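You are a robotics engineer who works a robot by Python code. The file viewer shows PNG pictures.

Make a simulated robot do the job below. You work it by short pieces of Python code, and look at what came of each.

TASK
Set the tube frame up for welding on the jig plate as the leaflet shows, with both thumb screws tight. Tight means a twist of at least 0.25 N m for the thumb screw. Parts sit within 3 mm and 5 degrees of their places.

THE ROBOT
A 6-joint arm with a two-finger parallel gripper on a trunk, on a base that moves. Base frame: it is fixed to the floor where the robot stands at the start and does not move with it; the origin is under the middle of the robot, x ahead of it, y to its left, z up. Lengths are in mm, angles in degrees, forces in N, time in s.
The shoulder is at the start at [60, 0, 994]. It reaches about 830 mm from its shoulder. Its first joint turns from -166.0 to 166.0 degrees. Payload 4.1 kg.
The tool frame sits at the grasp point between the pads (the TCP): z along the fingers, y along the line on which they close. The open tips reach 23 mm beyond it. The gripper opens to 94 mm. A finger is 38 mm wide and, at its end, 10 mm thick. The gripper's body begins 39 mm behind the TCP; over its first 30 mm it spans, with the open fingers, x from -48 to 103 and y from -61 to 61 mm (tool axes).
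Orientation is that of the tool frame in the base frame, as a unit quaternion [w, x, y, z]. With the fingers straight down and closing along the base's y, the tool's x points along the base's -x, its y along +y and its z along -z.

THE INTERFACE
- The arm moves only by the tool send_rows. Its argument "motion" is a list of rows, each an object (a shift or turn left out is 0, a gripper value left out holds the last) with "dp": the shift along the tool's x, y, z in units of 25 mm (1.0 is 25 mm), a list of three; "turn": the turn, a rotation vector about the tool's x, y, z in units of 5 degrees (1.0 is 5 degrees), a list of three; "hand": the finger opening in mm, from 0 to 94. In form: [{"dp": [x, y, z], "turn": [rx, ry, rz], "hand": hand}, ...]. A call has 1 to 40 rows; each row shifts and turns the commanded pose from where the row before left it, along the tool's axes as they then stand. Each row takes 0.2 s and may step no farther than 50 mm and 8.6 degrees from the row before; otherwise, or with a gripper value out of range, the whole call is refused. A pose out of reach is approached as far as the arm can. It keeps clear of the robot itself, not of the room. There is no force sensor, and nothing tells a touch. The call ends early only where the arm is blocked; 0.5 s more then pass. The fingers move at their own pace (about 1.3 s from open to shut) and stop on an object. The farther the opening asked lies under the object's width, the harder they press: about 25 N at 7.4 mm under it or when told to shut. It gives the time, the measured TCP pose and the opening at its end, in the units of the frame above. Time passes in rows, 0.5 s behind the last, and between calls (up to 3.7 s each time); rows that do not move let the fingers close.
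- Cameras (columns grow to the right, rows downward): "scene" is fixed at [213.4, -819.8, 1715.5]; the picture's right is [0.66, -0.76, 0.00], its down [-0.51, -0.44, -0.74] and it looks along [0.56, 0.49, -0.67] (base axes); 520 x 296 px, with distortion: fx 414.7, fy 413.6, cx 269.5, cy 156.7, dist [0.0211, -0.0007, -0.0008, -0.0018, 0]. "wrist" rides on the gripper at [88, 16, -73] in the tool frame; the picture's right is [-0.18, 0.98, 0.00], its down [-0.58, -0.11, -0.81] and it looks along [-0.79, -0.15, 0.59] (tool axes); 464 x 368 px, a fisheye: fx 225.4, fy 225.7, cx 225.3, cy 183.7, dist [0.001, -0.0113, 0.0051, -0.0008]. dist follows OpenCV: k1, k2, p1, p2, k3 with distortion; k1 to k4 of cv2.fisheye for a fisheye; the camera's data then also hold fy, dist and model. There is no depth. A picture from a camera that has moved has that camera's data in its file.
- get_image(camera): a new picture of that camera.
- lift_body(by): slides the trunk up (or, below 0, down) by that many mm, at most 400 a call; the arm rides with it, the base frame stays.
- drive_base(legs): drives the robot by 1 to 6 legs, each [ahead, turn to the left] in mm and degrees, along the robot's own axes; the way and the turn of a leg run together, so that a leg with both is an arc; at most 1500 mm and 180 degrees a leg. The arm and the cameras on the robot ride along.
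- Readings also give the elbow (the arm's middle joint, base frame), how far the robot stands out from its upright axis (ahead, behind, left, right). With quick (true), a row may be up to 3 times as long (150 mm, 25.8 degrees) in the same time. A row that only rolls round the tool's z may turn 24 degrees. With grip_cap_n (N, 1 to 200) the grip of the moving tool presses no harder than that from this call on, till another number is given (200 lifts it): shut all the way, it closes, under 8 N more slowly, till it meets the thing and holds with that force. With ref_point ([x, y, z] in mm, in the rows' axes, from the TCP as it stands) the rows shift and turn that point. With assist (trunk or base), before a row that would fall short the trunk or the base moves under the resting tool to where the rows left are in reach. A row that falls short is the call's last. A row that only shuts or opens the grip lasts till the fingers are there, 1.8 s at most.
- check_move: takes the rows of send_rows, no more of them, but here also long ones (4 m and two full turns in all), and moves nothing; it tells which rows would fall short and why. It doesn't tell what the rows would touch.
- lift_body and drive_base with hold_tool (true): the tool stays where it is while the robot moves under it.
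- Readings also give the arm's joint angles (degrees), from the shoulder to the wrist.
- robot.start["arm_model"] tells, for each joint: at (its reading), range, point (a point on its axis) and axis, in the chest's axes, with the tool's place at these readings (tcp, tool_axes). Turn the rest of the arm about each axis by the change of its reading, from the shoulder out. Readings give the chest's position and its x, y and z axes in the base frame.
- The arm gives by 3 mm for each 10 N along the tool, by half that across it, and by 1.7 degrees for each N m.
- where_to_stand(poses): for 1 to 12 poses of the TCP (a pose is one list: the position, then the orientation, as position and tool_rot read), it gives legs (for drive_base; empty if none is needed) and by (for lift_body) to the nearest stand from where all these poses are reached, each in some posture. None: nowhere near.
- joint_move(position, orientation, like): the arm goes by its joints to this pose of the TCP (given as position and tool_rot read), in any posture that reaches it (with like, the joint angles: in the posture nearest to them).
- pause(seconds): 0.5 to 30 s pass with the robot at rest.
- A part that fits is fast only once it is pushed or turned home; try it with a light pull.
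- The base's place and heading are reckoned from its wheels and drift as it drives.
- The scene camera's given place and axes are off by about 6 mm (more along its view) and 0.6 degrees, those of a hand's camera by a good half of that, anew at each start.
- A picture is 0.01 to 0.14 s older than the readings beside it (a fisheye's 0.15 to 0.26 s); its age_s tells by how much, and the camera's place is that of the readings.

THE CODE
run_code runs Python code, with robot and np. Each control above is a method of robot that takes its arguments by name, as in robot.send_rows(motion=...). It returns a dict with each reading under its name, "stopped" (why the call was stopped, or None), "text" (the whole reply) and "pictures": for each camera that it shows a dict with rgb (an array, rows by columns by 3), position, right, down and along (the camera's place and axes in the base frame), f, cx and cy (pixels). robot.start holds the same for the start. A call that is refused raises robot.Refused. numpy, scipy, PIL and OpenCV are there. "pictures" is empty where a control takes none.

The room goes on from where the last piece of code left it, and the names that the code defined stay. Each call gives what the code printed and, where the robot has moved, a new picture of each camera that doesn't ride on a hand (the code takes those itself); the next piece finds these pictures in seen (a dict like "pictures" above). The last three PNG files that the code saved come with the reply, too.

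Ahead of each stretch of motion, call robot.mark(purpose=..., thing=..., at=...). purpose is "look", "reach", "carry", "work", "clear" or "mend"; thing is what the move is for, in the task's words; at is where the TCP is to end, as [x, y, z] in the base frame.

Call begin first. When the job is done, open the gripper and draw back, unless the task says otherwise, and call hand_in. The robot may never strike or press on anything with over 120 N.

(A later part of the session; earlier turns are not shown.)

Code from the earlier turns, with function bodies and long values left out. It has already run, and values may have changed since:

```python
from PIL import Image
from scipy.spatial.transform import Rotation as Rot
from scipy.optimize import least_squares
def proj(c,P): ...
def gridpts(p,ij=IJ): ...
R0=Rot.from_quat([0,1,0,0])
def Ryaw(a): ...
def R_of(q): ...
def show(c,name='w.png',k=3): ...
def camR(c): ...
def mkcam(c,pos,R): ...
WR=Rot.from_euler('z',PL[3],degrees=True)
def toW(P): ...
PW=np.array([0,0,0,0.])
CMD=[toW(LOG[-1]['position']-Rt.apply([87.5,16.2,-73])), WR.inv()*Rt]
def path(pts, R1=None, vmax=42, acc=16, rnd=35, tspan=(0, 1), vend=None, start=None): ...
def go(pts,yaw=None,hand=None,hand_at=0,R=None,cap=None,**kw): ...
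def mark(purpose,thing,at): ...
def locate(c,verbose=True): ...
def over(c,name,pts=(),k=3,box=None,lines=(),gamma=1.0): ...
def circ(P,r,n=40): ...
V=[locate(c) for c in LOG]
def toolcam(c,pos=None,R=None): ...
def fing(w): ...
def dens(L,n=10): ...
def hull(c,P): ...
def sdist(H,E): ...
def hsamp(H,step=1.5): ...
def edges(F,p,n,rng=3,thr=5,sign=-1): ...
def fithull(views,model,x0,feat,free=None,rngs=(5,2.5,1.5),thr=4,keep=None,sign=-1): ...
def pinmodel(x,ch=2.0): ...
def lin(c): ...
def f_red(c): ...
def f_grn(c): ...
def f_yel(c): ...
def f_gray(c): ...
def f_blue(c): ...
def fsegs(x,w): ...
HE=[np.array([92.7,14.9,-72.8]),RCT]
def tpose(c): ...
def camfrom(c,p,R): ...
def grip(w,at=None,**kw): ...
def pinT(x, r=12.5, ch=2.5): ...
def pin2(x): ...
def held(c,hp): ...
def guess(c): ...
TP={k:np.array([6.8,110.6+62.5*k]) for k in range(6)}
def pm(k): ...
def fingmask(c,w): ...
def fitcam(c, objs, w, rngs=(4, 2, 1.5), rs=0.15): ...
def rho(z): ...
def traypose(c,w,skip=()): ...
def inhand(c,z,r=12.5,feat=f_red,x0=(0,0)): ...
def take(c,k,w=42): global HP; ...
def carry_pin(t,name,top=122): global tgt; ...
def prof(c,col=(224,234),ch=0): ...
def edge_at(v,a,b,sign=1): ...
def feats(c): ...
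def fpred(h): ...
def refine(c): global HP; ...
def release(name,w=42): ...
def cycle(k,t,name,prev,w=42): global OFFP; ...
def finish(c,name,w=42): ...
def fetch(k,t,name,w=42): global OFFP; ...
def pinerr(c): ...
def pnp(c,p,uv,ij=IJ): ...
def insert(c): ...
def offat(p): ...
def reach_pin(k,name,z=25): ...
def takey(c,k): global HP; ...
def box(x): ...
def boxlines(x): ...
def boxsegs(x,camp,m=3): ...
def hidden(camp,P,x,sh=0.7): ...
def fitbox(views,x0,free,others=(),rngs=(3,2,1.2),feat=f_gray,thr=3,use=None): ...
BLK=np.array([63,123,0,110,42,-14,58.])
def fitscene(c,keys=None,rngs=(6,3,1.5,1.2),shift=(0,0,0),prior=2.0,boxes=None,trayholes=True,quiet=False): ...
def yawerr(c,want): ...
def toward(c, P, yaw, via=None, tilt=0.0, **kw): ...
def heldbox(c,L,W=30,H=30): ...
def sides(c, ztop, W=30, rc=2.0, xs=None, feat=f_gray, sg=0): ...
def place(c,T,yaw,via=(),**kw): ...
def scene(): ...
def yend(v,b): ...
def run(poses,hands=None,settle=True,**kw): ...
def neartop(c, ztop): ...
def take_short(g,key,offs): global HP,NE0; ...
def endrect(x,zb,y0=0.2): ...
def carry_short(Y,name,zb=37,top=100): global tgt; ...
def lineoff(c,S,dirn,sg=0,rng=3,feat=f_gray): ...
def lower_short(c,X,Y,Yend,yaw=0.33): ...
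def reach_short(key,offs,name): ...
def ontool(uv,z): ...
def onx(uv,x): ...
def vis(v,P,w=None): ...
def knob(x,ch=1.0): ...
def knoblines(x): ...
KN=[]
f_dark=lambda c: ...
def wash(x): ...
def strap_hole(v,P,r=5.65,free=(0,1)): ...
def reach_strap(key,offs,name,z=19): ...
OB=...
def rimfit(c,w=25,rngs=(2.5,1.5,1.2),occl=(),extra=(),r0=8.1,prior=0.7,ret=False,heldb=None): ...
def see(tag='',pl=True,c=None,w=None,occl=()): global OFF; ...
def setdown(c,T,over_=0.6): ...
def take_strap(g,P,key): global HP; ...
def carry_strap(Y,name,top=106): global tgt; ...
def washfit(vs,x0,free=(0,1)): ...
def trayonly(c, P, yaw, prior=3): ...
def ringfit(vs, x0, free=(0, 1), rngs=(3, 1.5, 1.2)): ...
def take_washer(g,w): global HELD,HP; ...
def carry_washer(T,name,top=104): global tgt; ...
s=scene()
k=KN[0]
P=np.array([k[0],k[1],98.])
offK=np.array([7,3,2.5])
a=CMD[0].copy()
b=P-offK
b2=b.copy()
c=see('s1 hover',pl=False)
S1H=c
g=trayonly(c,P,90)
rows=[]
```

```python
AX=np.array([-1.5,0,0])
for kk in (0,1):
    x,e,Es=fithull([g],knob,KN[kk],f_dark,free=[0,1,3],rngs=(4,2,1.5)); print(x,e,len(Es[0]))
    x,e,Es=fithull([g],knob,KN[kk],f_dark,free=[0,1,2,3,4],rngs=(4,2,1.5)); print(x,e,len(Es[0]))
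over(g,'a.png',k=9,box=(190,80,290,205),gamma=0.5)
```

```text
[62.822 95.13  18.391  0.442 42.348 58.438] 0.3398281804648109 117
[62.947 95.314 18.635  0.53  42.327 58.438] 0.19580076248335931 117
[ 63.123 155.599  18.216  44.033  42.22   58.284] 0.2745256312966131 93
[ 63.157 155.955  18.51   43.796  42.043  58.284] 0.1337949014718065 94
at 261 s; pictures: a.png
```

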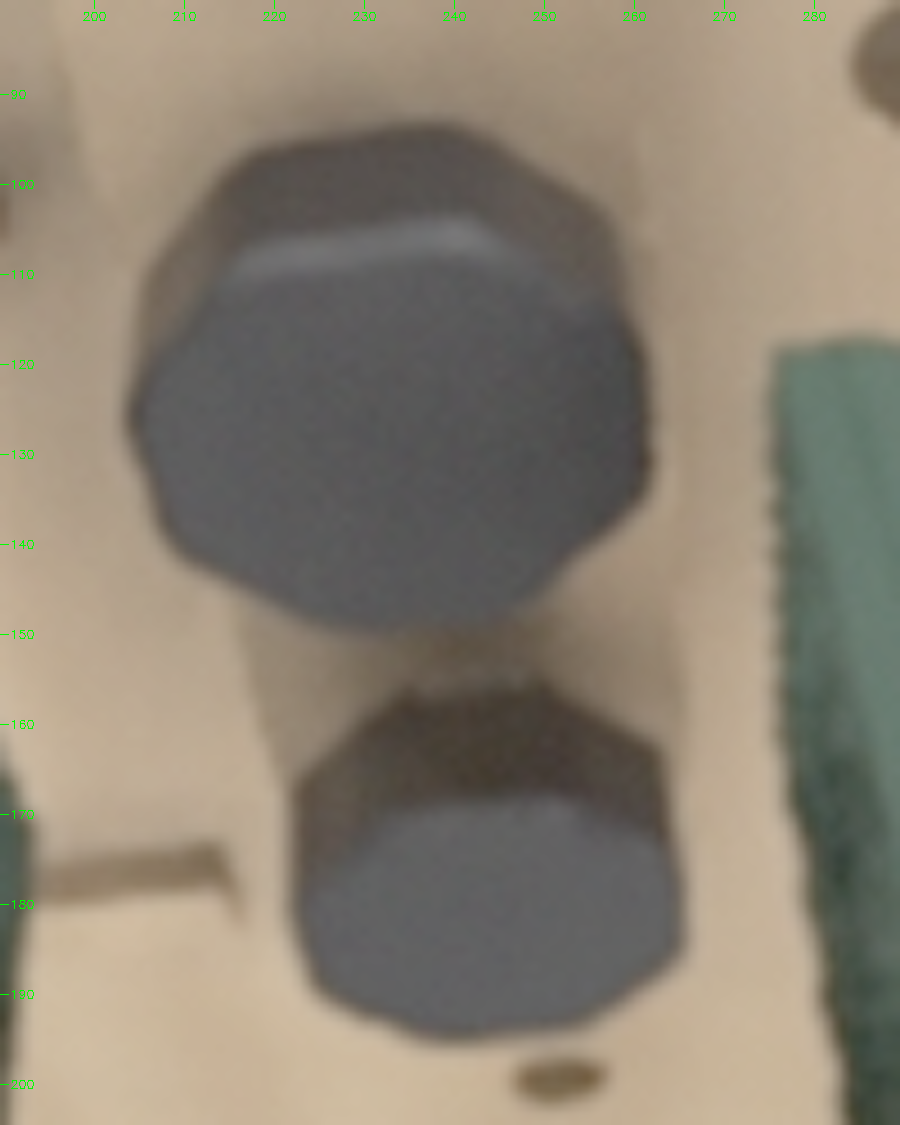

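```python
P=np.array([62.9,93.8,63.5])
toward(g,P,90.3,vmax=13,acc=7,vend=4)
c=see('s1 low',pl=False); g=trayonly(c,P,90.3); S1L=g
for kk in (0,1):
    x,e,Es=fithull([g],knob,np.r_[KN[kk][:2],18.6,KN[kk][3:]],f_dark,free=[0,1,3],rngs=(4,2,1.5)); print(x,e,len(Es[0]))
    if kk==0: p,R=tpose(g); print('knob in tool',R.inv().apply(np.array([x[0],x[1],x[4]])-p))
over(g,'a.png',k=3,lines=knoblines(KN[0])+knoblines(KN[1]),gamma=0.7)
```

```text
t 262.7 cmd [53.056 92.817 60.306] read-cmd [0.016 1.449 0.995] rot [0.138 0.335 0.295] grip 54.0 J [-9.0, -2.4, 0.0, 131.4, 0.2, 51.4, -81.7] [-424.0, 166.0]
  scene tcp [63.398 90.894 68.402] off [10.342 -1.923  8.096] rot [-0.005  0.1   -0.13 ] med 0.05 n 20
[64.333 95.678 18.6   -4.619 42.348 58.438] 0.8667489491916555 124
knob in tool [-4.784 -0.991 26.052]
[ 64.755 158.213  18.6    43.215  42.22   58.284] 0.43293721447038624 65
at 263 s; pictures: scene, a.png
```

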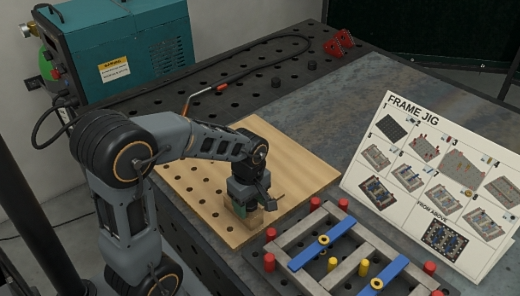

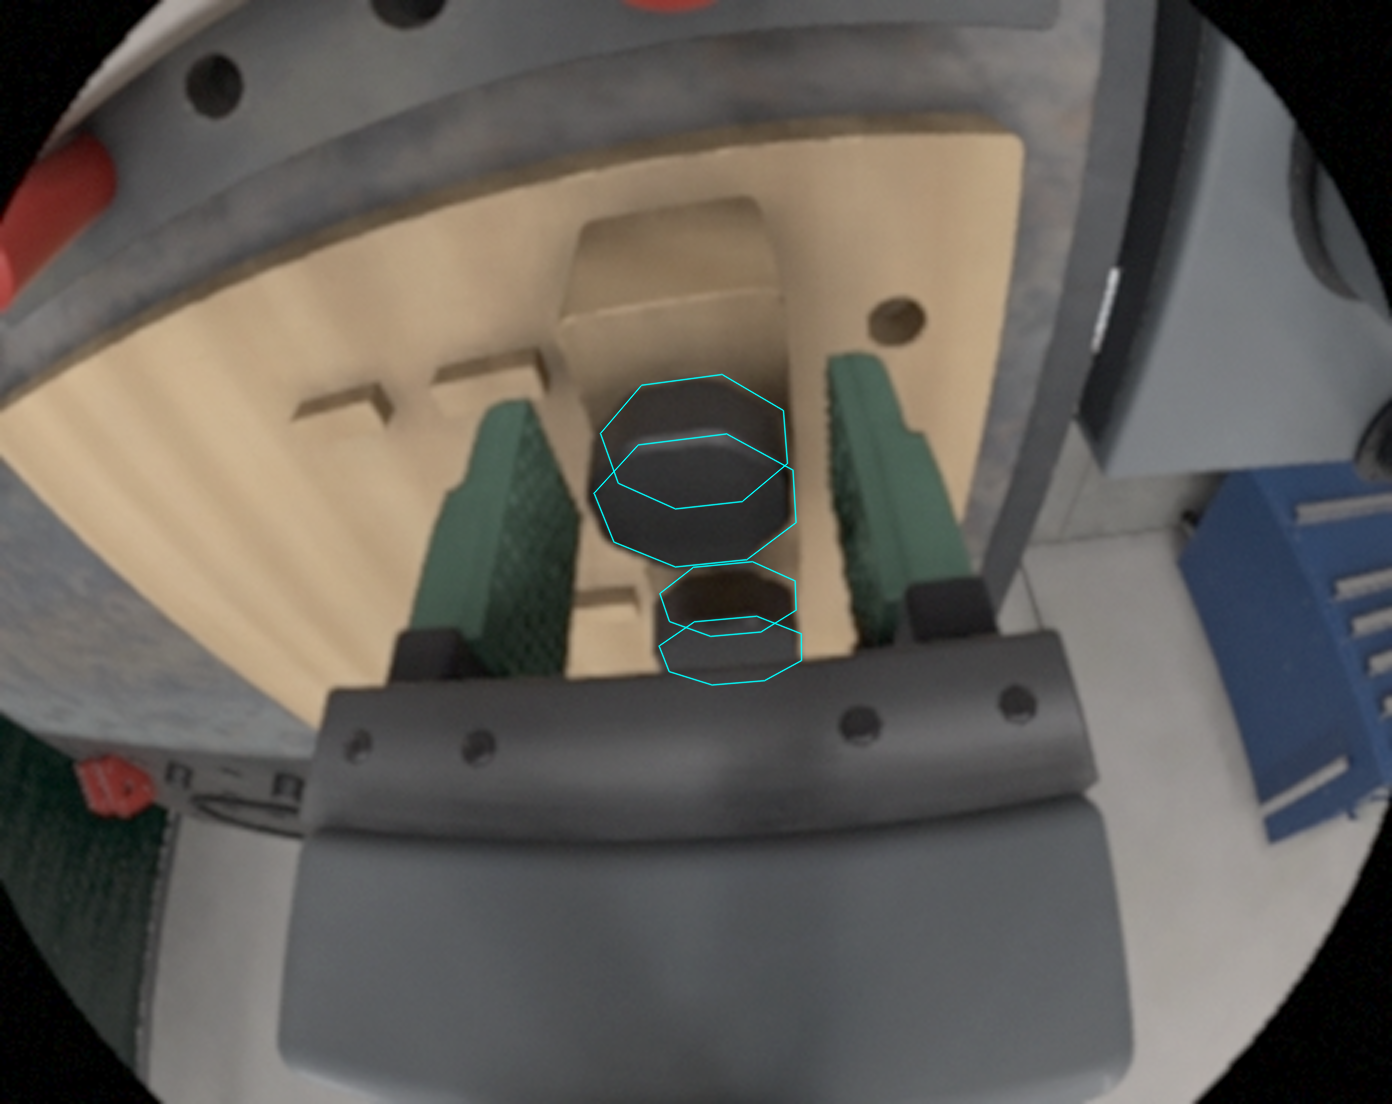

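```python
def ringsfit(c,P,yaw,knobs=(),rngs=(5,2.5,1.5,1.2),prior=3,tag=''):
    # camera pose from plate holes, tray holes and knob outlines together
    c0=camfrom(c,np.array(P,float),Ryaw(yaw)); M=fingmask(c,c['read']['grip_width']); F=-f_gray(c); Fd=f_dark(c); Rc=camR(c0); x=np.zeros(6)
    Rp=HE[1]@(Rot.from_rotvec(np.radians([0,0.07,0]))*c['cmd'][1]).as_matrix().T
    f=lambda x:mkcam(c0,c0['position']+x[:3],Rc@Rot.from_rotvec(np.radians(x[3:6])).as_matrix().T)
    t=np.linspace(0,2*np.pi,32,endpoint=False); ring=np.c_[np.cos(t),np.sin(t),0*t]
    C=[(q,7.95) for q in gridpts(PW)]+[(np.array([*TP[k],-14.2]),9.0) for k in TP]
    Pp=np.concatenate([q+r*ring for q,r in C]); T=np.tile(np.c_[-np.sin(t),np.cos(t),0*t],(len(C),1)); N=np.tile(ring,(len(C),1))
    for rng in rngs:
        g=f(x); p=proj(g,Pp); d=proj(g,Pp+0.1*T)-p; n=np.c_[d[:,1],-d[:,0]]; n/=np.linalg.norm(n,axis=1)[:,None]
        s_=((proj(g,Pp+0.1*N)-p)*n).sum(1); n*=np.sign(s_)[:,None]; e,ok=edges(F,p,n,rng,2.0)
        ok&=(np.hypot(p[:,0]-c['cx'],p[:,1]-c['cy'])<238)&(np.abs(s_)>0.035)
        ei=np.clip(np.round(p).astype(int),0,[463,367]); ok&=~M[ei[:,1],ei[:,0]]
        for b in OB: ok&=~hidden(g['position'],Pp+[0,0,0.01],np.r_[b[:5],b[5]+2.1,b[6]],2.0)
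        ok&=~hidden(g['position'],Pp+[0,0,2.5],BLK,1.0)
        KE=[]
        for k in knobs:
            ok&=~hidden(g['position'],Pp,np.array([k[0],k[1],0,40,40,k[4],k[5]]),1.0)
            q,m=hsamp(hull(g,knob(k))); e2,o2=edges(Fd,q,m,rng,4,-1); ei=np.clip(np.round(q).astype(int),0,[463,367]); o2&=~M[ei[:,1],ei[:,0]]; KE.append(e2[o2])
        def res(x):
            g=f(x); return np.concatenate([((proj(g,Pp[ok])-e[ok])*n[ok]).sum(1)]+[0.6*sdist(hull(g,knob(k)),E) for k,E in zip(knobs,KE) if len(E)]+[np.degrees(Rot.from_matrix(camR(g).T@Rp).as_rotvec())*prior])
        r=least_squares(res,x,loss=rho,f_scale=0.3); x=r.x
    g=f(x); g['e']=np.concatenate([e[ok]]+KE); p,R=tpose(g)
    print(tag,'tcp',p,'off',p-c['cmd'][0],'rot',np.degrees((R*c['cmd'][1].inv()).as_rotvec()),'med',round(np.median(np.abs(r.fun)),2),'n',ok.sum(),[len(E) for E in KE]); return g
g0=ringsfit(S1H,(65.5,93.5,98.7),90); g1=ringsfit(c,(62.9,93.5,63.5),90.3)
for kk in (0,1):
    x,e,Es=fithull([g0,g1][:2-kk],knob,np.r_[KN[kk][:2],18.6,KN[kk][3:]],f_dark,free=[0,1,2,3,4,5][:6-2*kk],rngs=(4,2,1.5)); print(x,e)
    if kk==0: K0=x
g=ringsfit(c,(62.9,93.5,63.5),90.3,[K0])
p,R=tpose(g); print('knob in tool',R.inv().apply(np.array([K0[0],K0[1],K0[4]])-p))
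over(g,'a.png',k=3,pts=g['e'],lines=knoblines(K0)+knoblines(KN[1]),gamma=0.7)
```

```text
tcp [65.489 93.79  98.247] off [9.816 1.221 2.747] rot [0.109 0.118 0.239] med 0.17 n 86 []
 tcp [62.585 92.687 65.674] off [ 9.529 -0.13   5.368] rot [ 0.072  0.12  -0.035] med 0.18 n 72 []
[62.858 96.052 18.626  0.899 40.994 57.697] 0.22906948770836566
[ 62.841 155.653  18.476  44.206  42.22   58.284] 0.15462750226896782
 tcp [62.655 92.742 65.646] off [ 9.6   -0.075  5.34 ] rot [ 0.041  0.161 -0.035] med 0.15 n 72 [122]
knob in tool [-3.292 -0.284 24.653]
at 263 s; pictures: a.png
```

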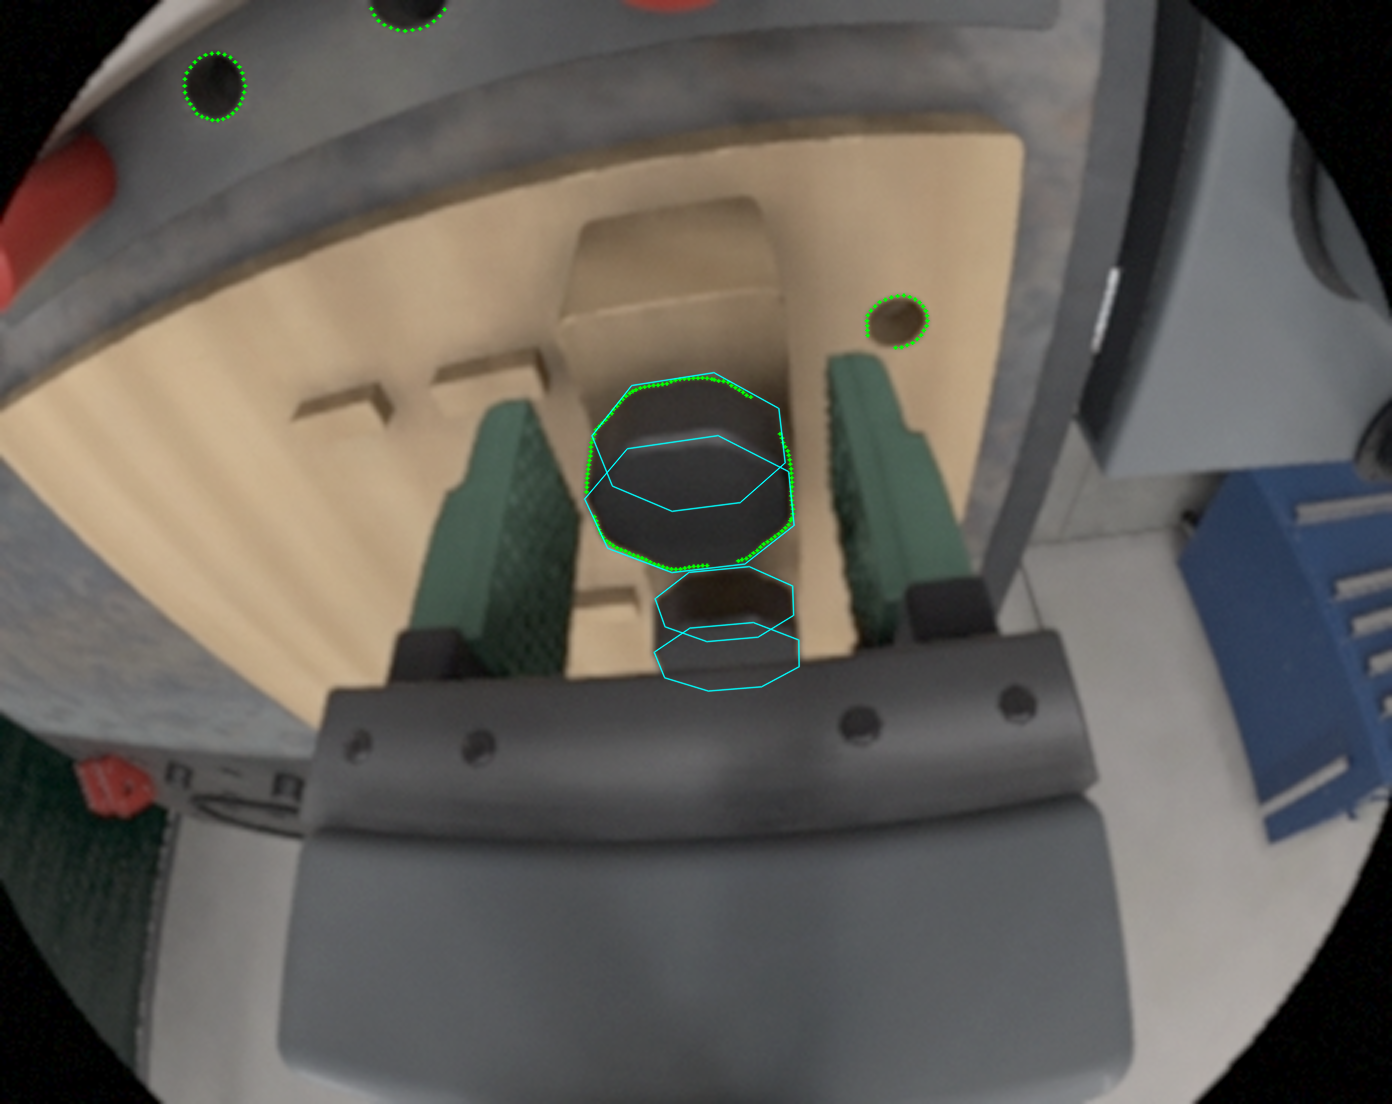

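```python
grip(0,at=CMD[0]+[0.2,1.5,-1.5])
c=see('s1 grip',pl=False); g=ringsfit(c,(62.8,94.2,64),90.3); S1GR=g
x,e,Es=fithull([g],knob,K0,f_dark,free=[0,1],rngs=(3,2,1.5),keep=lambda c,e,n:np.abs(n[:,1])>0.5); print(x,e)
p,R=tpose(g); print('knob in tool',R.inv().apply(np.array([x[0],x[1],x[4]])-p))
over(g,'a.png',k=5,box=(140,60,330,260),pts=Es[0],lines=knoblines(x),gamma=0.6)
```

```text
t 264.1 cmd [53.256 94.317 58.806] read-cmd [-0.14   1.774  0.295] rot [0.138 0.335 0.295] grip 38.7 J [-9.4, -2.1, 0.0, 131.4, 0.1, 51.1, -81.4] [-424.0, 166.0]
 tcp [62.073 94.159 61.594] off [ 8.817 -0.158  2.788] rot [ 0.083  0.117 -0.041] med 0.2 n 75 []
[62.299 96.243 18.626  0.899 40.994 57.697] 0.20441517598760095
knob in tool [-2.054 -0.276 20.603]
at 264 s; pictures: scene, a.png
```

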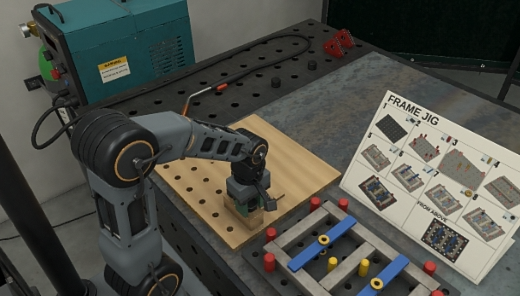

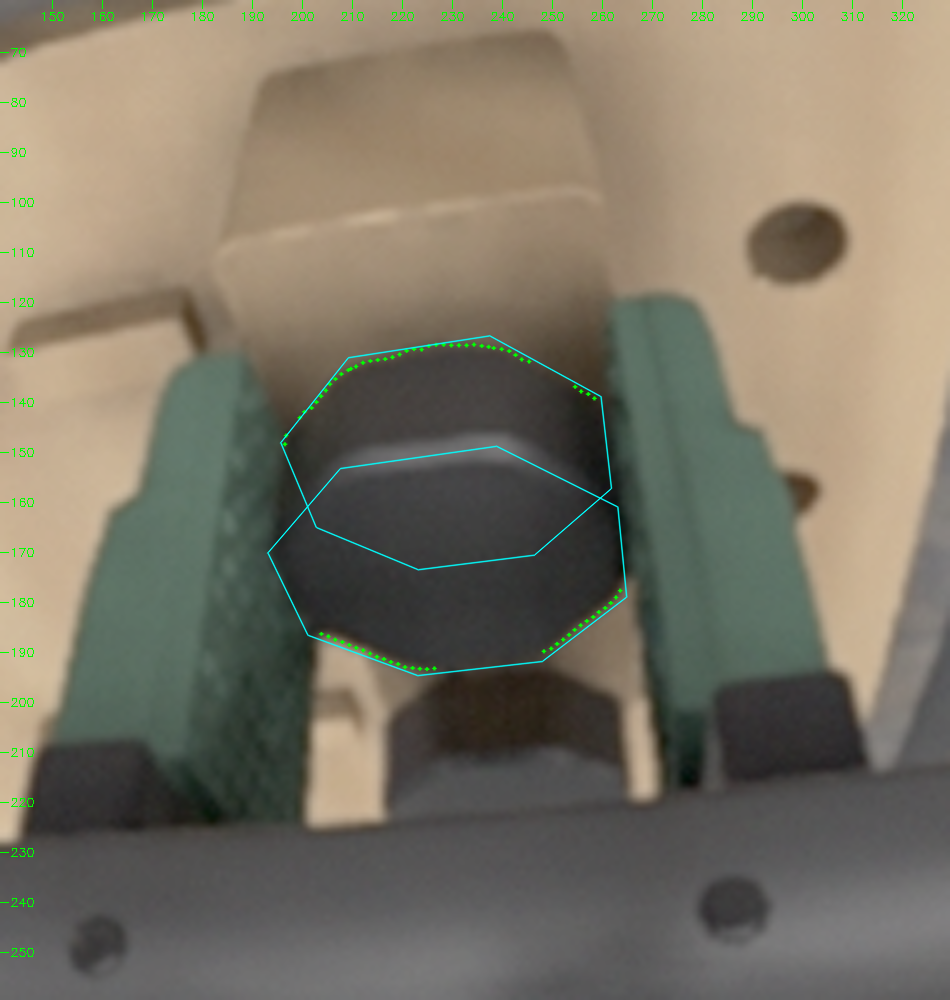

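```python
print(c['read']['grip_width'])
KT=np.array([-2.05,-0.1,20.6])   # knob underside centre in the tool frame
HELD=np.array([KT[0],0,0,40,40,KT[2]-17,KT[2]])
mark('carry','first thumb screw',(124,-250.5,75))
a=CMD[0].copy(); a[2]=162; hov=np.array([114.9,-251.9,152.]); b=hov.copy(); b[2]=162
ps=path([a,b,hov],Ryaw(127),vmax=40,acc=9,vend=7,rnd=25,tspan=(0.35,0.95))
print(len(ps),[np.round(p[0],0) for p in ps[:7]])
run(ps)
c=see('s1 hover'); H1=c
show(c,'a.png',3)
s=scene(); over(s,'b.png',k=8,box=(330,200,440,296),gamma=0.7)
```

```text
38.7
16 [array([53., 94., 67.]), array([53., 94., 84.]), array([ 53.,  94., 110.]), array([ 53.,  94., 144.]), array([ 59.,  65., 162.]), array([ 65.,  27., 162.]), array([ 72., -10., 162.])]
t 267.7 cmd [ 114.9 -251.9  152. ] read-cmd [ 3.572  0.429 -0.799] rot [0.343 0.23  0.321] grip 38.7 J [38.8, 20.1, 0.0, 86.2, 0.1, 74.1, -166.3] [-424.0, 166.0]
s1 hover  rim tcp [ 126.21  -252.152  155.928] off [11.31  -0.252  3.928] rot [0.267 0.1   0.178] bias 0.32 med 0.09 n 210
at 268 s; pictures: scene, a.png, b.png
```

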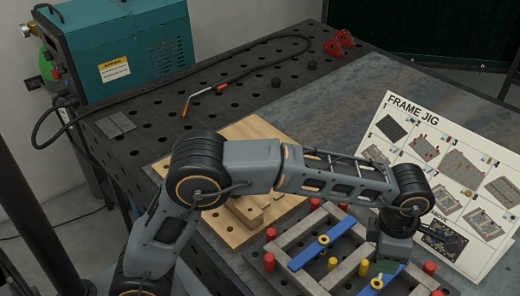

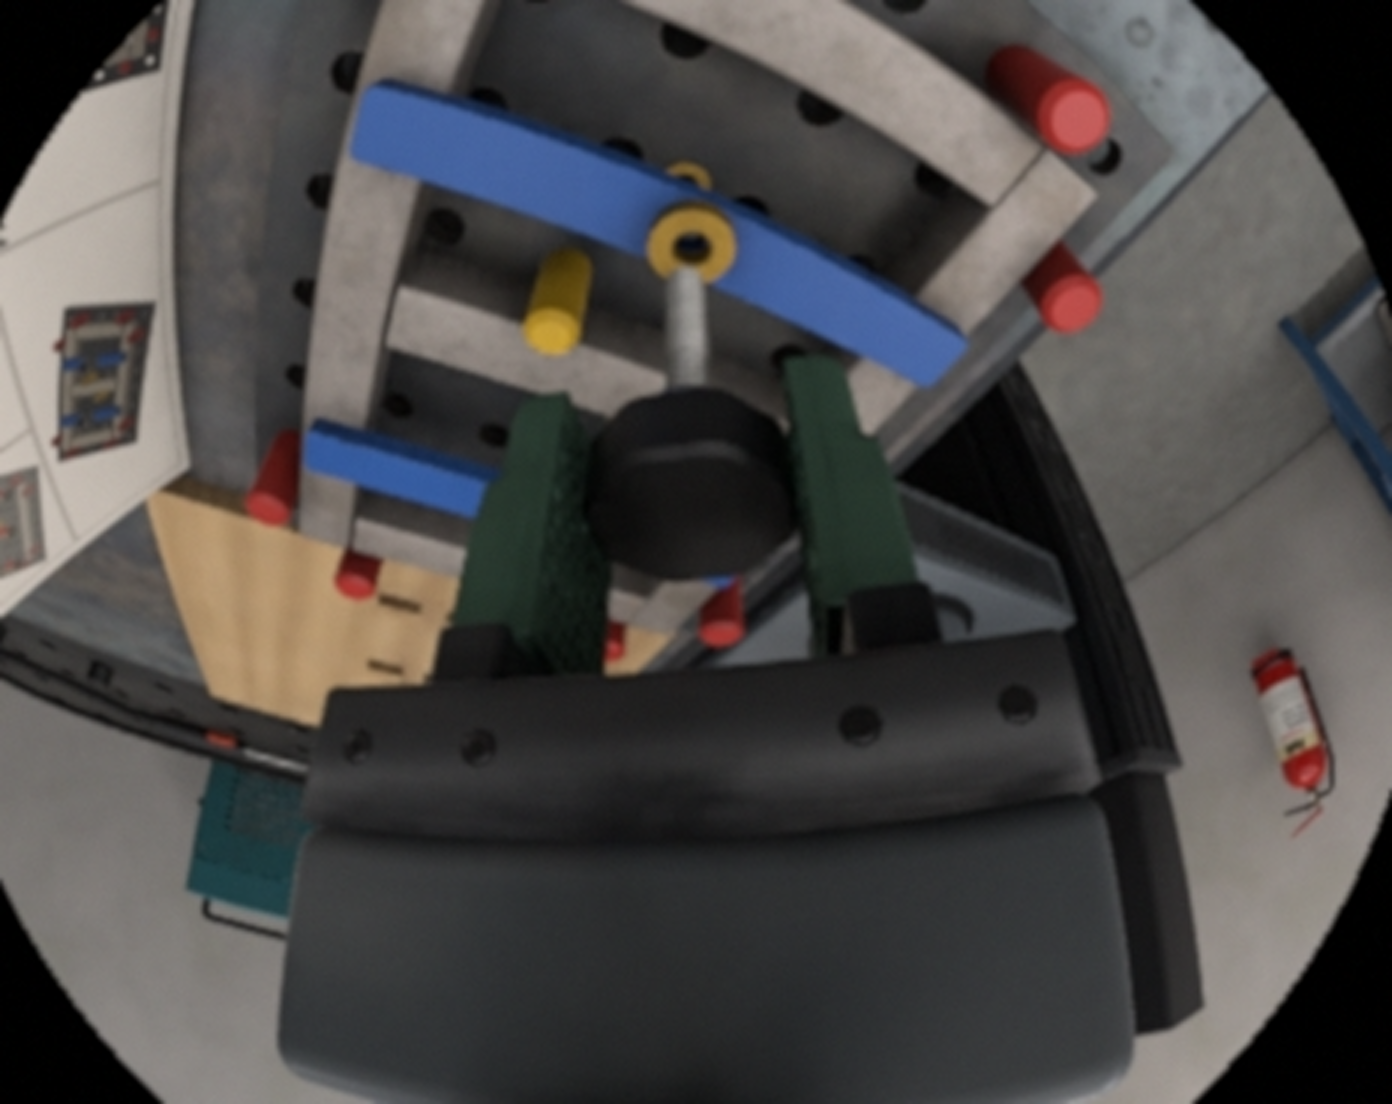

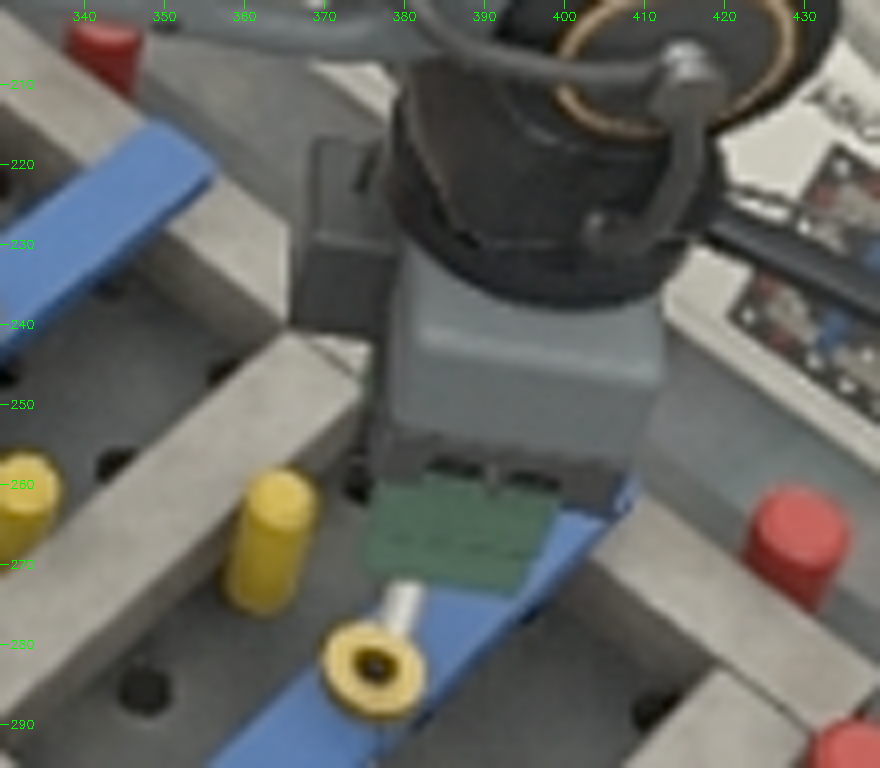

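```python
s1s=s
over(c,'a.png',k=12,box=(195,55,265,140),gamma=0.8)
over(s,'b.png',k=24,box=(362,262,396,294),gamma=1.0)
x=ringfit([V[79],V[80],V[81],c],[123.5,-250.7,49,12.6,5.8],free=(0,1,2)); print(x)
for z in (48,48.5,49): print([ringfit([v],[123.5,-250.7,z,12.6,5.8])[0][:3] for v in (V[79],V[81],c)])
print(tpose(c)[0],held(c,KT),s['position'])
```

```text
(array([ 123.568, -251.017,   48.833,   12.6  ,    5.8  ]), np.float64(0.21), 384)
[array([ 124.487, -250.926,   48.   ]), array([ 124.249, -252.428,   48.   ]), array([ 123.484, -250.716,   48.   ])]
[array([ 124.006, -250.839,   48.5  ]), array([ 123.796, -251.545,   48.5  ]), array([ 123.61 , -250.933,   48.5  ])]
[array([ 123.538, -250.768,   49.   ]), array([ 123.324, -250.657,   49.   ]), array([ 123.735, -251.156,   49.   ])]
[ 126.21  -252.152  155.928] [ 125.015 -250.362  135.339] [-356.577 -457.09   827.574]
at 268 s; pictures: a.png, b.png
```

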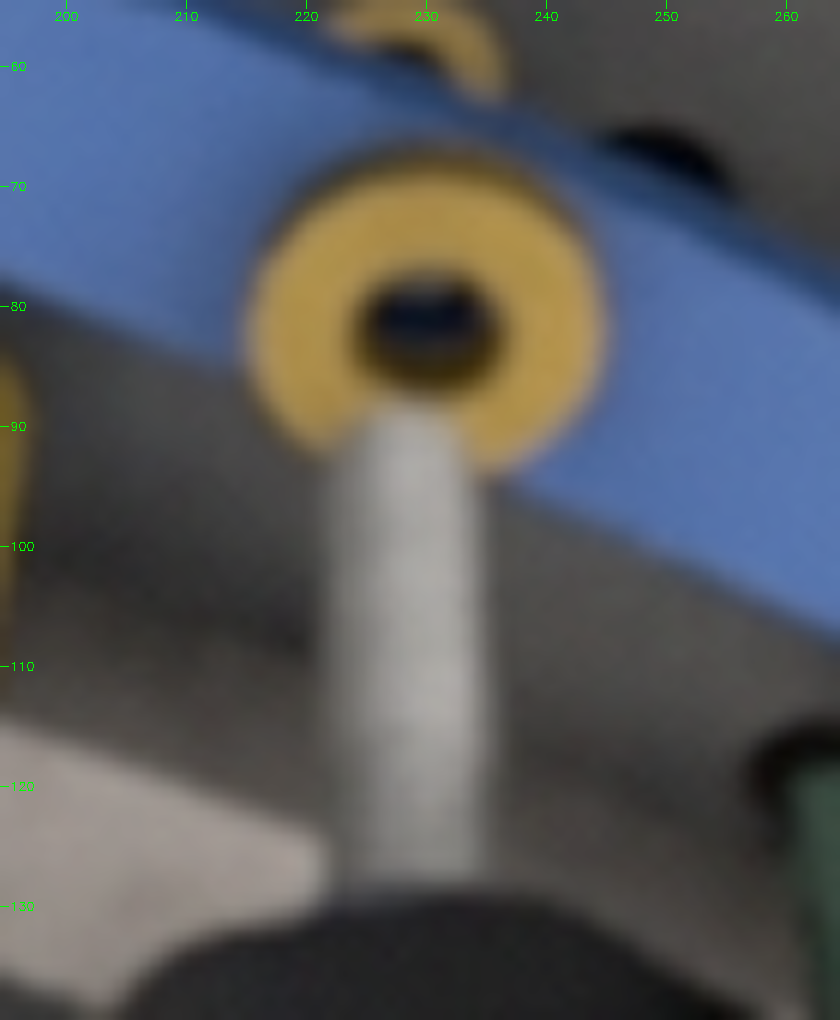

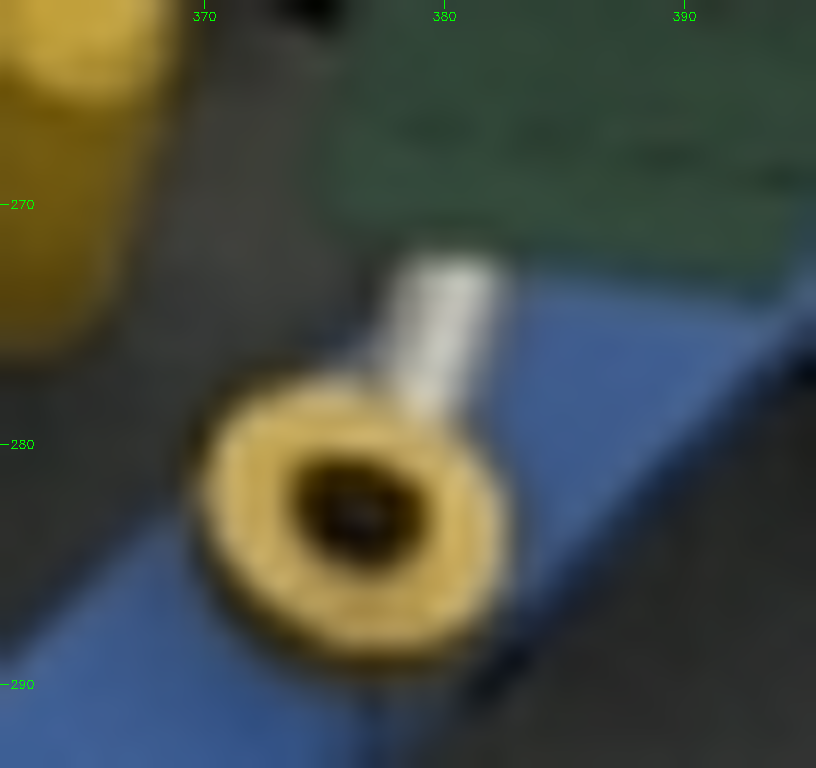

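```python
def screwlines(c,top,tip,r=5,rt=3.5,ch=3):
    # silhouette lines of the shank (points in the camera's frame of c)
    top=np.array(top,float); tip=np.array(tip,float); a=(tip-top)/np.linalg.norm(tip-top)
    n=np.cross(a,tip-c['position']); n/=np.linalg.norm(n); m=np.cross(a,n); t=np.linspace(0,2*np.pi,30); ring=np.outer(np.cos(t),n)+np.outer(np.sin(t),m)
    L=[np.linspace(top+s_*r*n,tip-ch*a+s_*r*n,8) for s_ in(-1,1)]
    return L+[tip+rt*ring,tip-ch*a+r*ring]
ims=[];ims2=[]
for L in (72,76,80):
    tip=np.array([KT[0],KT[1],L]); a,b=held(c,KT),held(c,tip)
    ims.append(over(c,None,k=7,box=(205,70,255,140),lines=screwlines(c,a,b),gamma=0.8))
    ims2.append(over(s,None,k=14,box=(364,264,389,292),lines=screwlines(s,a,b)+[circ((123.6,-251,48.8),12.6),circ((123.6,-251,48.8),5.8)]))
Image.fromarray(np.vstack([np.hstack(ims),np.hstack(ims2)])).save('a.png')
a=lin(c); 
for r_ in (84,86,87,88,89,90,91,92,94,96,100,105,110,115,120,125): print(r_,c['rgb'][r_,218:240,2].astype(int))
```

```text
84 [61 54 54 56 56 48 30 16 12 14 15 18 19 19 17 14 10 12 24 43 55 57]
86 [62 56 54 55 56 54 46 38 30 22 16 13 11  9  8 10 16 27 42 52 59 58]
87 [60 57 54 52 53 57 54 53 52 49 43 35 32 27 26 27 34 41 49 55 57 58]
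88 [60 58 54 53 52 58 63 69 75 80 79 73 67 59 52 51 53 52 54 54 57 58]
89 [ 55  60  57  54  56  62  71  80  96 105 111 110 103  93  82  71  65  59  55  54  57  62]
90 [ 50  58  59  59  60  67  76  90 109 123 132 134 127 119 103  86  70  61  57  58  62  73]
91 [ 48  52  58  63  67  73  83  98 118 131 140 142 139 131 119  97  77  66  63  69  80  92]
92 [ 49  47  52  60  68  77  89 104 122 134 143 147 144 140 127 104  85  76  76  84  98 111]
94 [ 52  50  51  57  69  84  96 109 125 138 148 151 147 146 135 115  92  77  80  91 109 123]
96 [ 51  52  54  62  74  86  97 108 122 135 143 146 146 146 139 120  97  73  63  71  83  96]
100 [ 44  46  48  57  70  85  94 104 117 129 138 143 145 147 142 126 103  76  61  57  58  59]
105 [ 34  35  37  47  66  85  97 107 119 131 137 144 146 147 143 127 105  76  59  53  55  55]
110 [ 36  35  37  49  64  80  91 102 118 129 136 142 146 149 148 139 116  84  61  50  50  52]
115 [ 48  46  49  56  65  78  88 101 110 118 126 135 141 143 143 135 113  87  64  47  41  41]
120 [ 53  53  55  56  57  64  72  84  98 110 114 120 126 126 121 112  92  71  54  45  41  41]
125 [126 124 116  98  78  67  72  80  91 100 102 106 109 108 107 103  91  72  59  53  50  47]
at 268 s; pictures: a.png
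```

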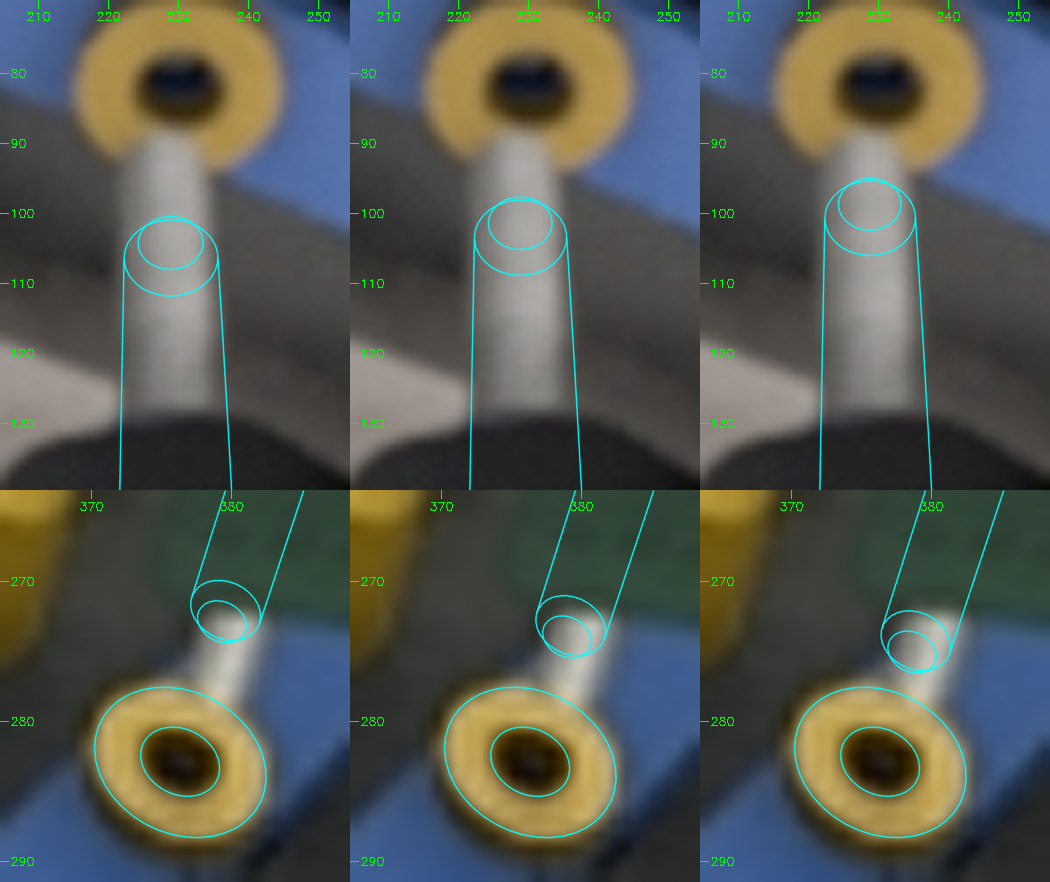

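```python
def sceneavg(n=6):
    d=scene(); a=np.mean([d['rgb'].astype(float)]+[scene()['rgb'].astype(float) for i in range(n-1)],0); d['rgb']=a.round().astype(np.uint8); return d
s=sceneavg()
print('cols 373..386')
for r_ in range(271,282): print(r_,s['rgb'][r_,373:387,0].astype(int),s['rgb'][r_,373:387,2].astype(int))
xs=ringfit([s],[123.6,-251,48.8,12.6,5.8],rngs=(1.5,1.2,1.0)); print(xs)
ims=[];ims2=[]
for dx,L in ((0,90),(1.5,87.5),(3,85)):
    tip=np.array([KT[0]+dx,KT[1]-0.3,L]); a,b=held(c,KT),held(c,tip)
    ims.append(over(c,None,k=7,box=(205,70,255,140),lines=screwlines(c,a,b),gamma=0.8))
    ims2.append(over(s,None,k=14,box=(364,264,389,292),lines=screwlines(s,a,b)+[circ((123.6,-251,48.8),12.6),circ((123.6,-251,48.8),5.8)],gamma=0.7))
    for Ln in screwlines(s,a,b)[:2]:
        q=proj(s,Ln); print(dx,np.interp([274,275,276],q[:,1],q[:,0]))
Image.fromarray(np.vstack([np.hstack(ims),np.hstack(ims2)])).save('a.png')
```

```text
cols 373..386
271 [61 58 52 50 50 50 51 48 49 49 51 51 50 50] [58 57 54 54 54 54 54 52 54 55 59 61 60 61]
272 [61 60 58 52 48 53 76 80 83 66 49 48 45 46] [58 59 58 53 49 53 75 79 84 70 60 66 66 66]
273 [ 60  60  58  53  49  84 134 165 172 122  71  60  54  52] [ 58  58  58  53  48  80 127 158 168 126  91  94  94  92]
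274 [ 58  57  56  50  50 106 148 182 179 127  80  70  68  66] [ 57  57  58  54  50 102 139 173 175 137 114 123 130 128]
275 [ 55  52  50  48  66 120 156 191 166 109  72  66  65  65] [ 54  54  58  59  72 116 147 182 165 127 119 132 139 140]
276 [ 53  50  50  64  95 136 171 197 153  98  69  64  63  62] [ 47  48  58  77 102 131 162 189 157 126 124 137 142 142]
277 [ 61  76  97 109 111 153 184 182 129  84  66  64  63  63] [ 35  50  80  99  98 137 170 176 140 122 129 140 142 143]
278 [129 166 181 176 152 171 204 175 113  74  65  63  63  63] [ 67  99 117 117 100 127 174 162 127 120 133 140 142 142]
279 [192 194 191 190 185 185 195 160  96  68  63  62  62  62] [ 98  95  93  95  98 109 135 125 100 111 132 140 141 141]
280 [195 188 179 186 192 192 190 175 125  76  64  60  61  60] [ 88  84  81  91  97  98 102 109 100 101 125 136 140 138]
281 [182 125  79  72  90 141 187 195 180 105  67  61  60  61] [ 78  36   4   2  16  56  92 103 122 100 112 131 137 138]
(array([ 123.52, -251.09,   48.8 ,   12.6 ,    5.8 ]), np.float64(0.12), 96)
0 [376.266 375.948 375.668]
0 [381.691 381.357 381.023]
1.5 [376.952 376.675 376.558]
1.5 [382.307 382.015 381.723]
3 [377.677 377.451 377.451]
3 [382.966 382.719 382.471]
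at 268 s; pictures: a.png
```

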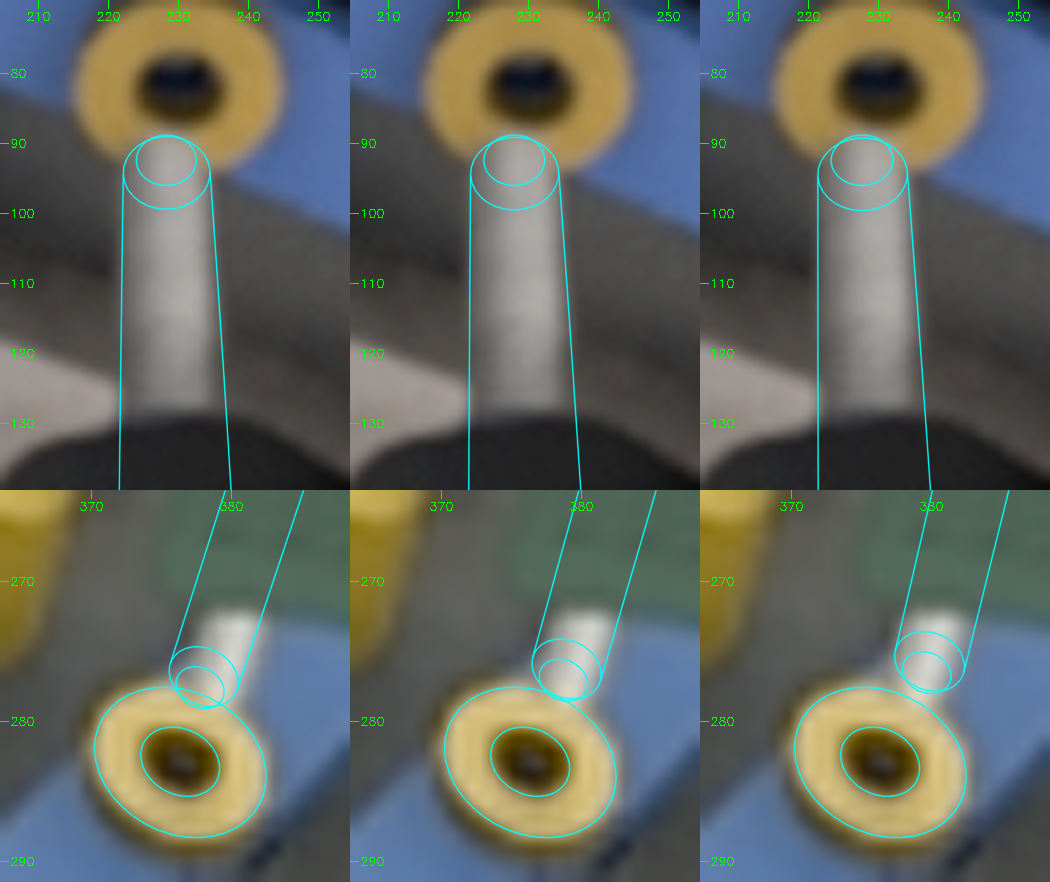

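```python
HP=np.array([-0.8,-0.35,88.0]); print(held(c,HP))
def tipto(c,T,via=(),**kw):
    d=CMD[0]-held(c,HP); go([np.array(v,float)+d for v in via]+[np.array(T,float)+d],**kw)
def tipview(c,wash,s=None):
    a,b=held(c,KT),held(c,HP); s=s or sceneavg(4)
    q=proj(c,b)[0].round().astype(int); u=proj(s,b)[0].round().astype(int)
    L=[circ(wash,12.6),circ(wash,5.8)]
    i1=over(c,None,k=7,box=(q[0]-32,q[1]-35,q[0]+32,q[1]+35),gamma=0.8); i2=over(c,None,k=7,box=(q[0]-32,q[1]-35,q[0]+32,q[1]+35),lines=screwlines(c,a,b)+L,gamma=0.8)
    i3=over(s,None,k=14,box=(u[0]-16,min(u[1],282)-18,u[0]+16,min(u[1],282)+14),gamma=0.8); i4=over(s,None,k=14,box=(u[0]-16,min(u[1],282)-18,u[0]+16,min(u[1],282)+14),lines=screwlines(s,a,b)+L,gamma=0.8)
    Image.fromarray(np.vstack([np.hstack([i1,i2]),np.hstack([i3,i4])])).save('a.png'); return s
tipto(c,(123.9,-250.8,52.5),vmax=8,acc=5,vend=4)
c=see('s1 low'); print('tip',held(c,HP)); s=tipview(c,(123.55,-251.05,48.8))
```

```text
[ 125.852 -250.893   67.934]
t 268.6 cmd [ 112.948 -251.807  136.566] read-cmd [ 2.4    1.71  -1.066] rot [0.343 0.23  0.263] grip 38.7 J [38.9, 20.1, 0.0, 88.9, 0.1, 71.3, -166.4] [-424.0, 166.0]
s1 low  rim tcp [ 124.366 -251.608  138.756] off [11.418  0.199  2.19 ] rot [0.256 0.114 0.311] bias 0.32 med 0.08 n 197
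tip [ 123.984 -250.367   50.761]
at 269 s; pictures: scene, a.png
```

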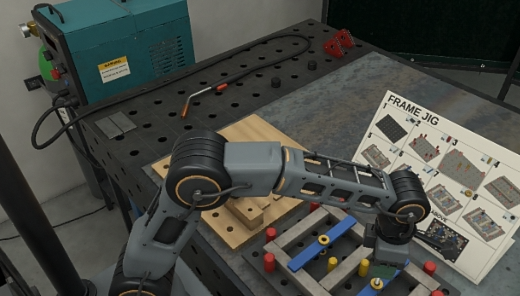

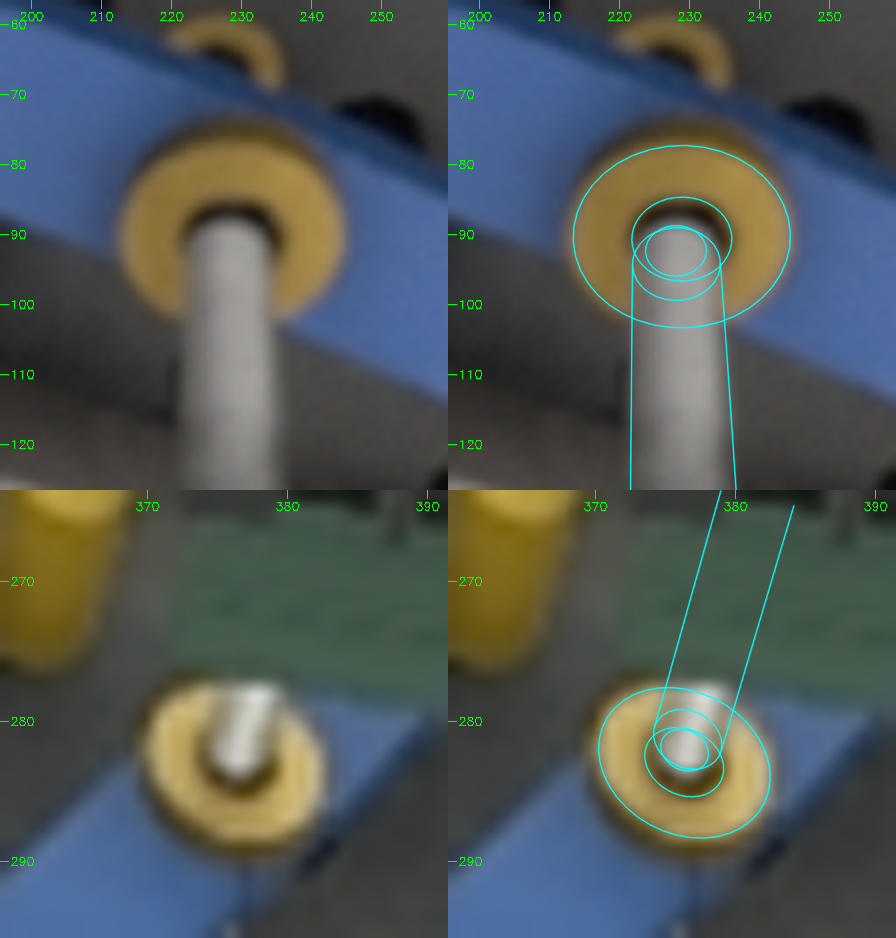

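```python
tipto(c,(124.1,-250.6,37),vmax=5,acc=4,vend=3)
c=see('s1 in'); print('tip',held(c,HP), ringfit([c],[123.6,-251,48.8,12.6,5.8])); s=tipview(c,(123.55,-251.05,48.8))
x,e,Es=fithull([toolcam(c)],knobT:=lambda x:knob([x[0],x[1],18.626,0,x[2]-16.7,x[2]]),KT,f_dark,free=[0,1],rngs=(3,2,1.5),keep=lambda c,e,n:np.abs(n[:,1])>0.5); print(x,e)
```

```text
t 269.7 cmd [ 113.064 -252.041  122.805] read-cmd [ 3.104  1.858 -1.504] rot [0.343 0.23  0.263] grip 38.7 J [39.0, 20.8, 0.0, 90.3, 0.1, 69.2, -166.5] [-424.0, 166.0]
s1 in  rim tcp [ 123.82  -251.756  125.604] off [10.755  0.284  2.799] rot [0.225 0.008 0.251] bias 0.33 med 0.11 n 204
tip [ 123.6   -250.562   37.608] (array([ 123.891, -251.347,   48.8  ,   12.6  ,    5.8  ]), np.float64(0.36), 84)
[-2.186 -0.322 20.6  ] 0.14699645030902175
at 270 s; pictures: scene, a.png
```

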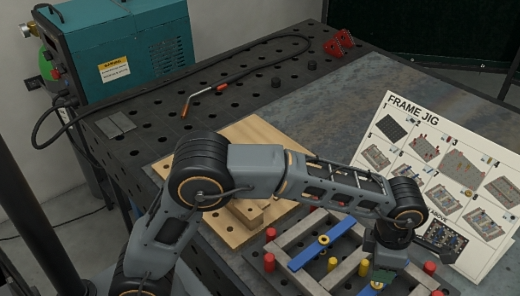

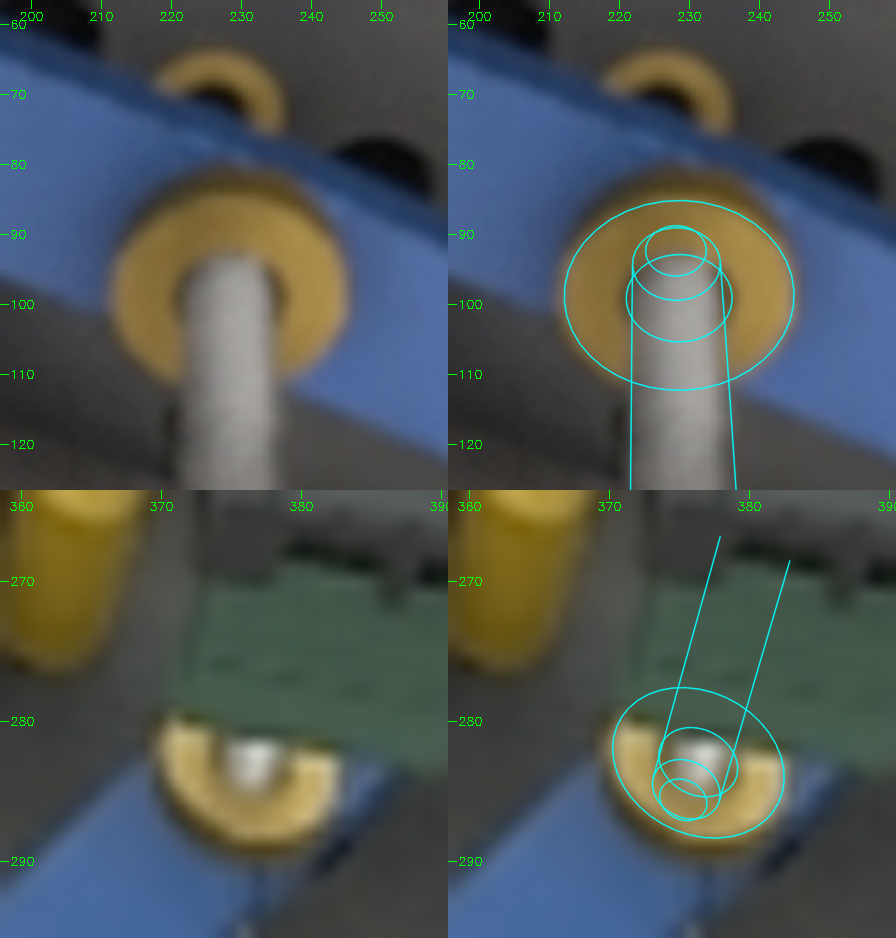

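```python
tipto(c,(124.8,-250.0,4.5),vmax=9,acc=5,vend=3)
c=see('s1 near'); print('tip',held(c,HP), ringfit([c],[124.5,-250.5,48.8,12.6,5.8]))
a,b=held(c,KT),held(c,HP); q=proj(c,b)[0].round().astype(int)
box=(q[0]-35,q[1]-20,q[0]+35,q[1]+60)
i1=over(c,None,k=9,box=box,gamma=0.6); i2=over(c,None,k=9,box=box,gamma=0.6,lines=screwlines(c,a,b)+[circ((125,-250,0.4),5.25),circ((125,-250,0.4),10)])
Image.fromarray(np.hstack([i1,i2])).save('a.png'); show(c,'b.png',2)
```

```text
t 271.3 cmd [ 114.264 -251.479   89.697] read-cmd [ 2.117  1.932 -0.896] rot [0.343 0.23  0.263] grip 38.7 J [38.8, 22.5, 0.0, 93.6, 0.1, 64.2, -166.2] [-424.0, 166.0]
s1 near  rim tcp [ 124.18  -250.724   91.883] off [9.916 0.755 2.186] rot [ 0.267 -0.035  0.312] bias 0.42 med 0.13 n 167
tip [ 124.026 -249.465    3.888] (array([ 123.924, -251.51 ,   48.8  ,   12.6  ,    5.8  ]), np.float64(0.33), 52)
at 271 s; pictures: scene, a.png, b.png
```

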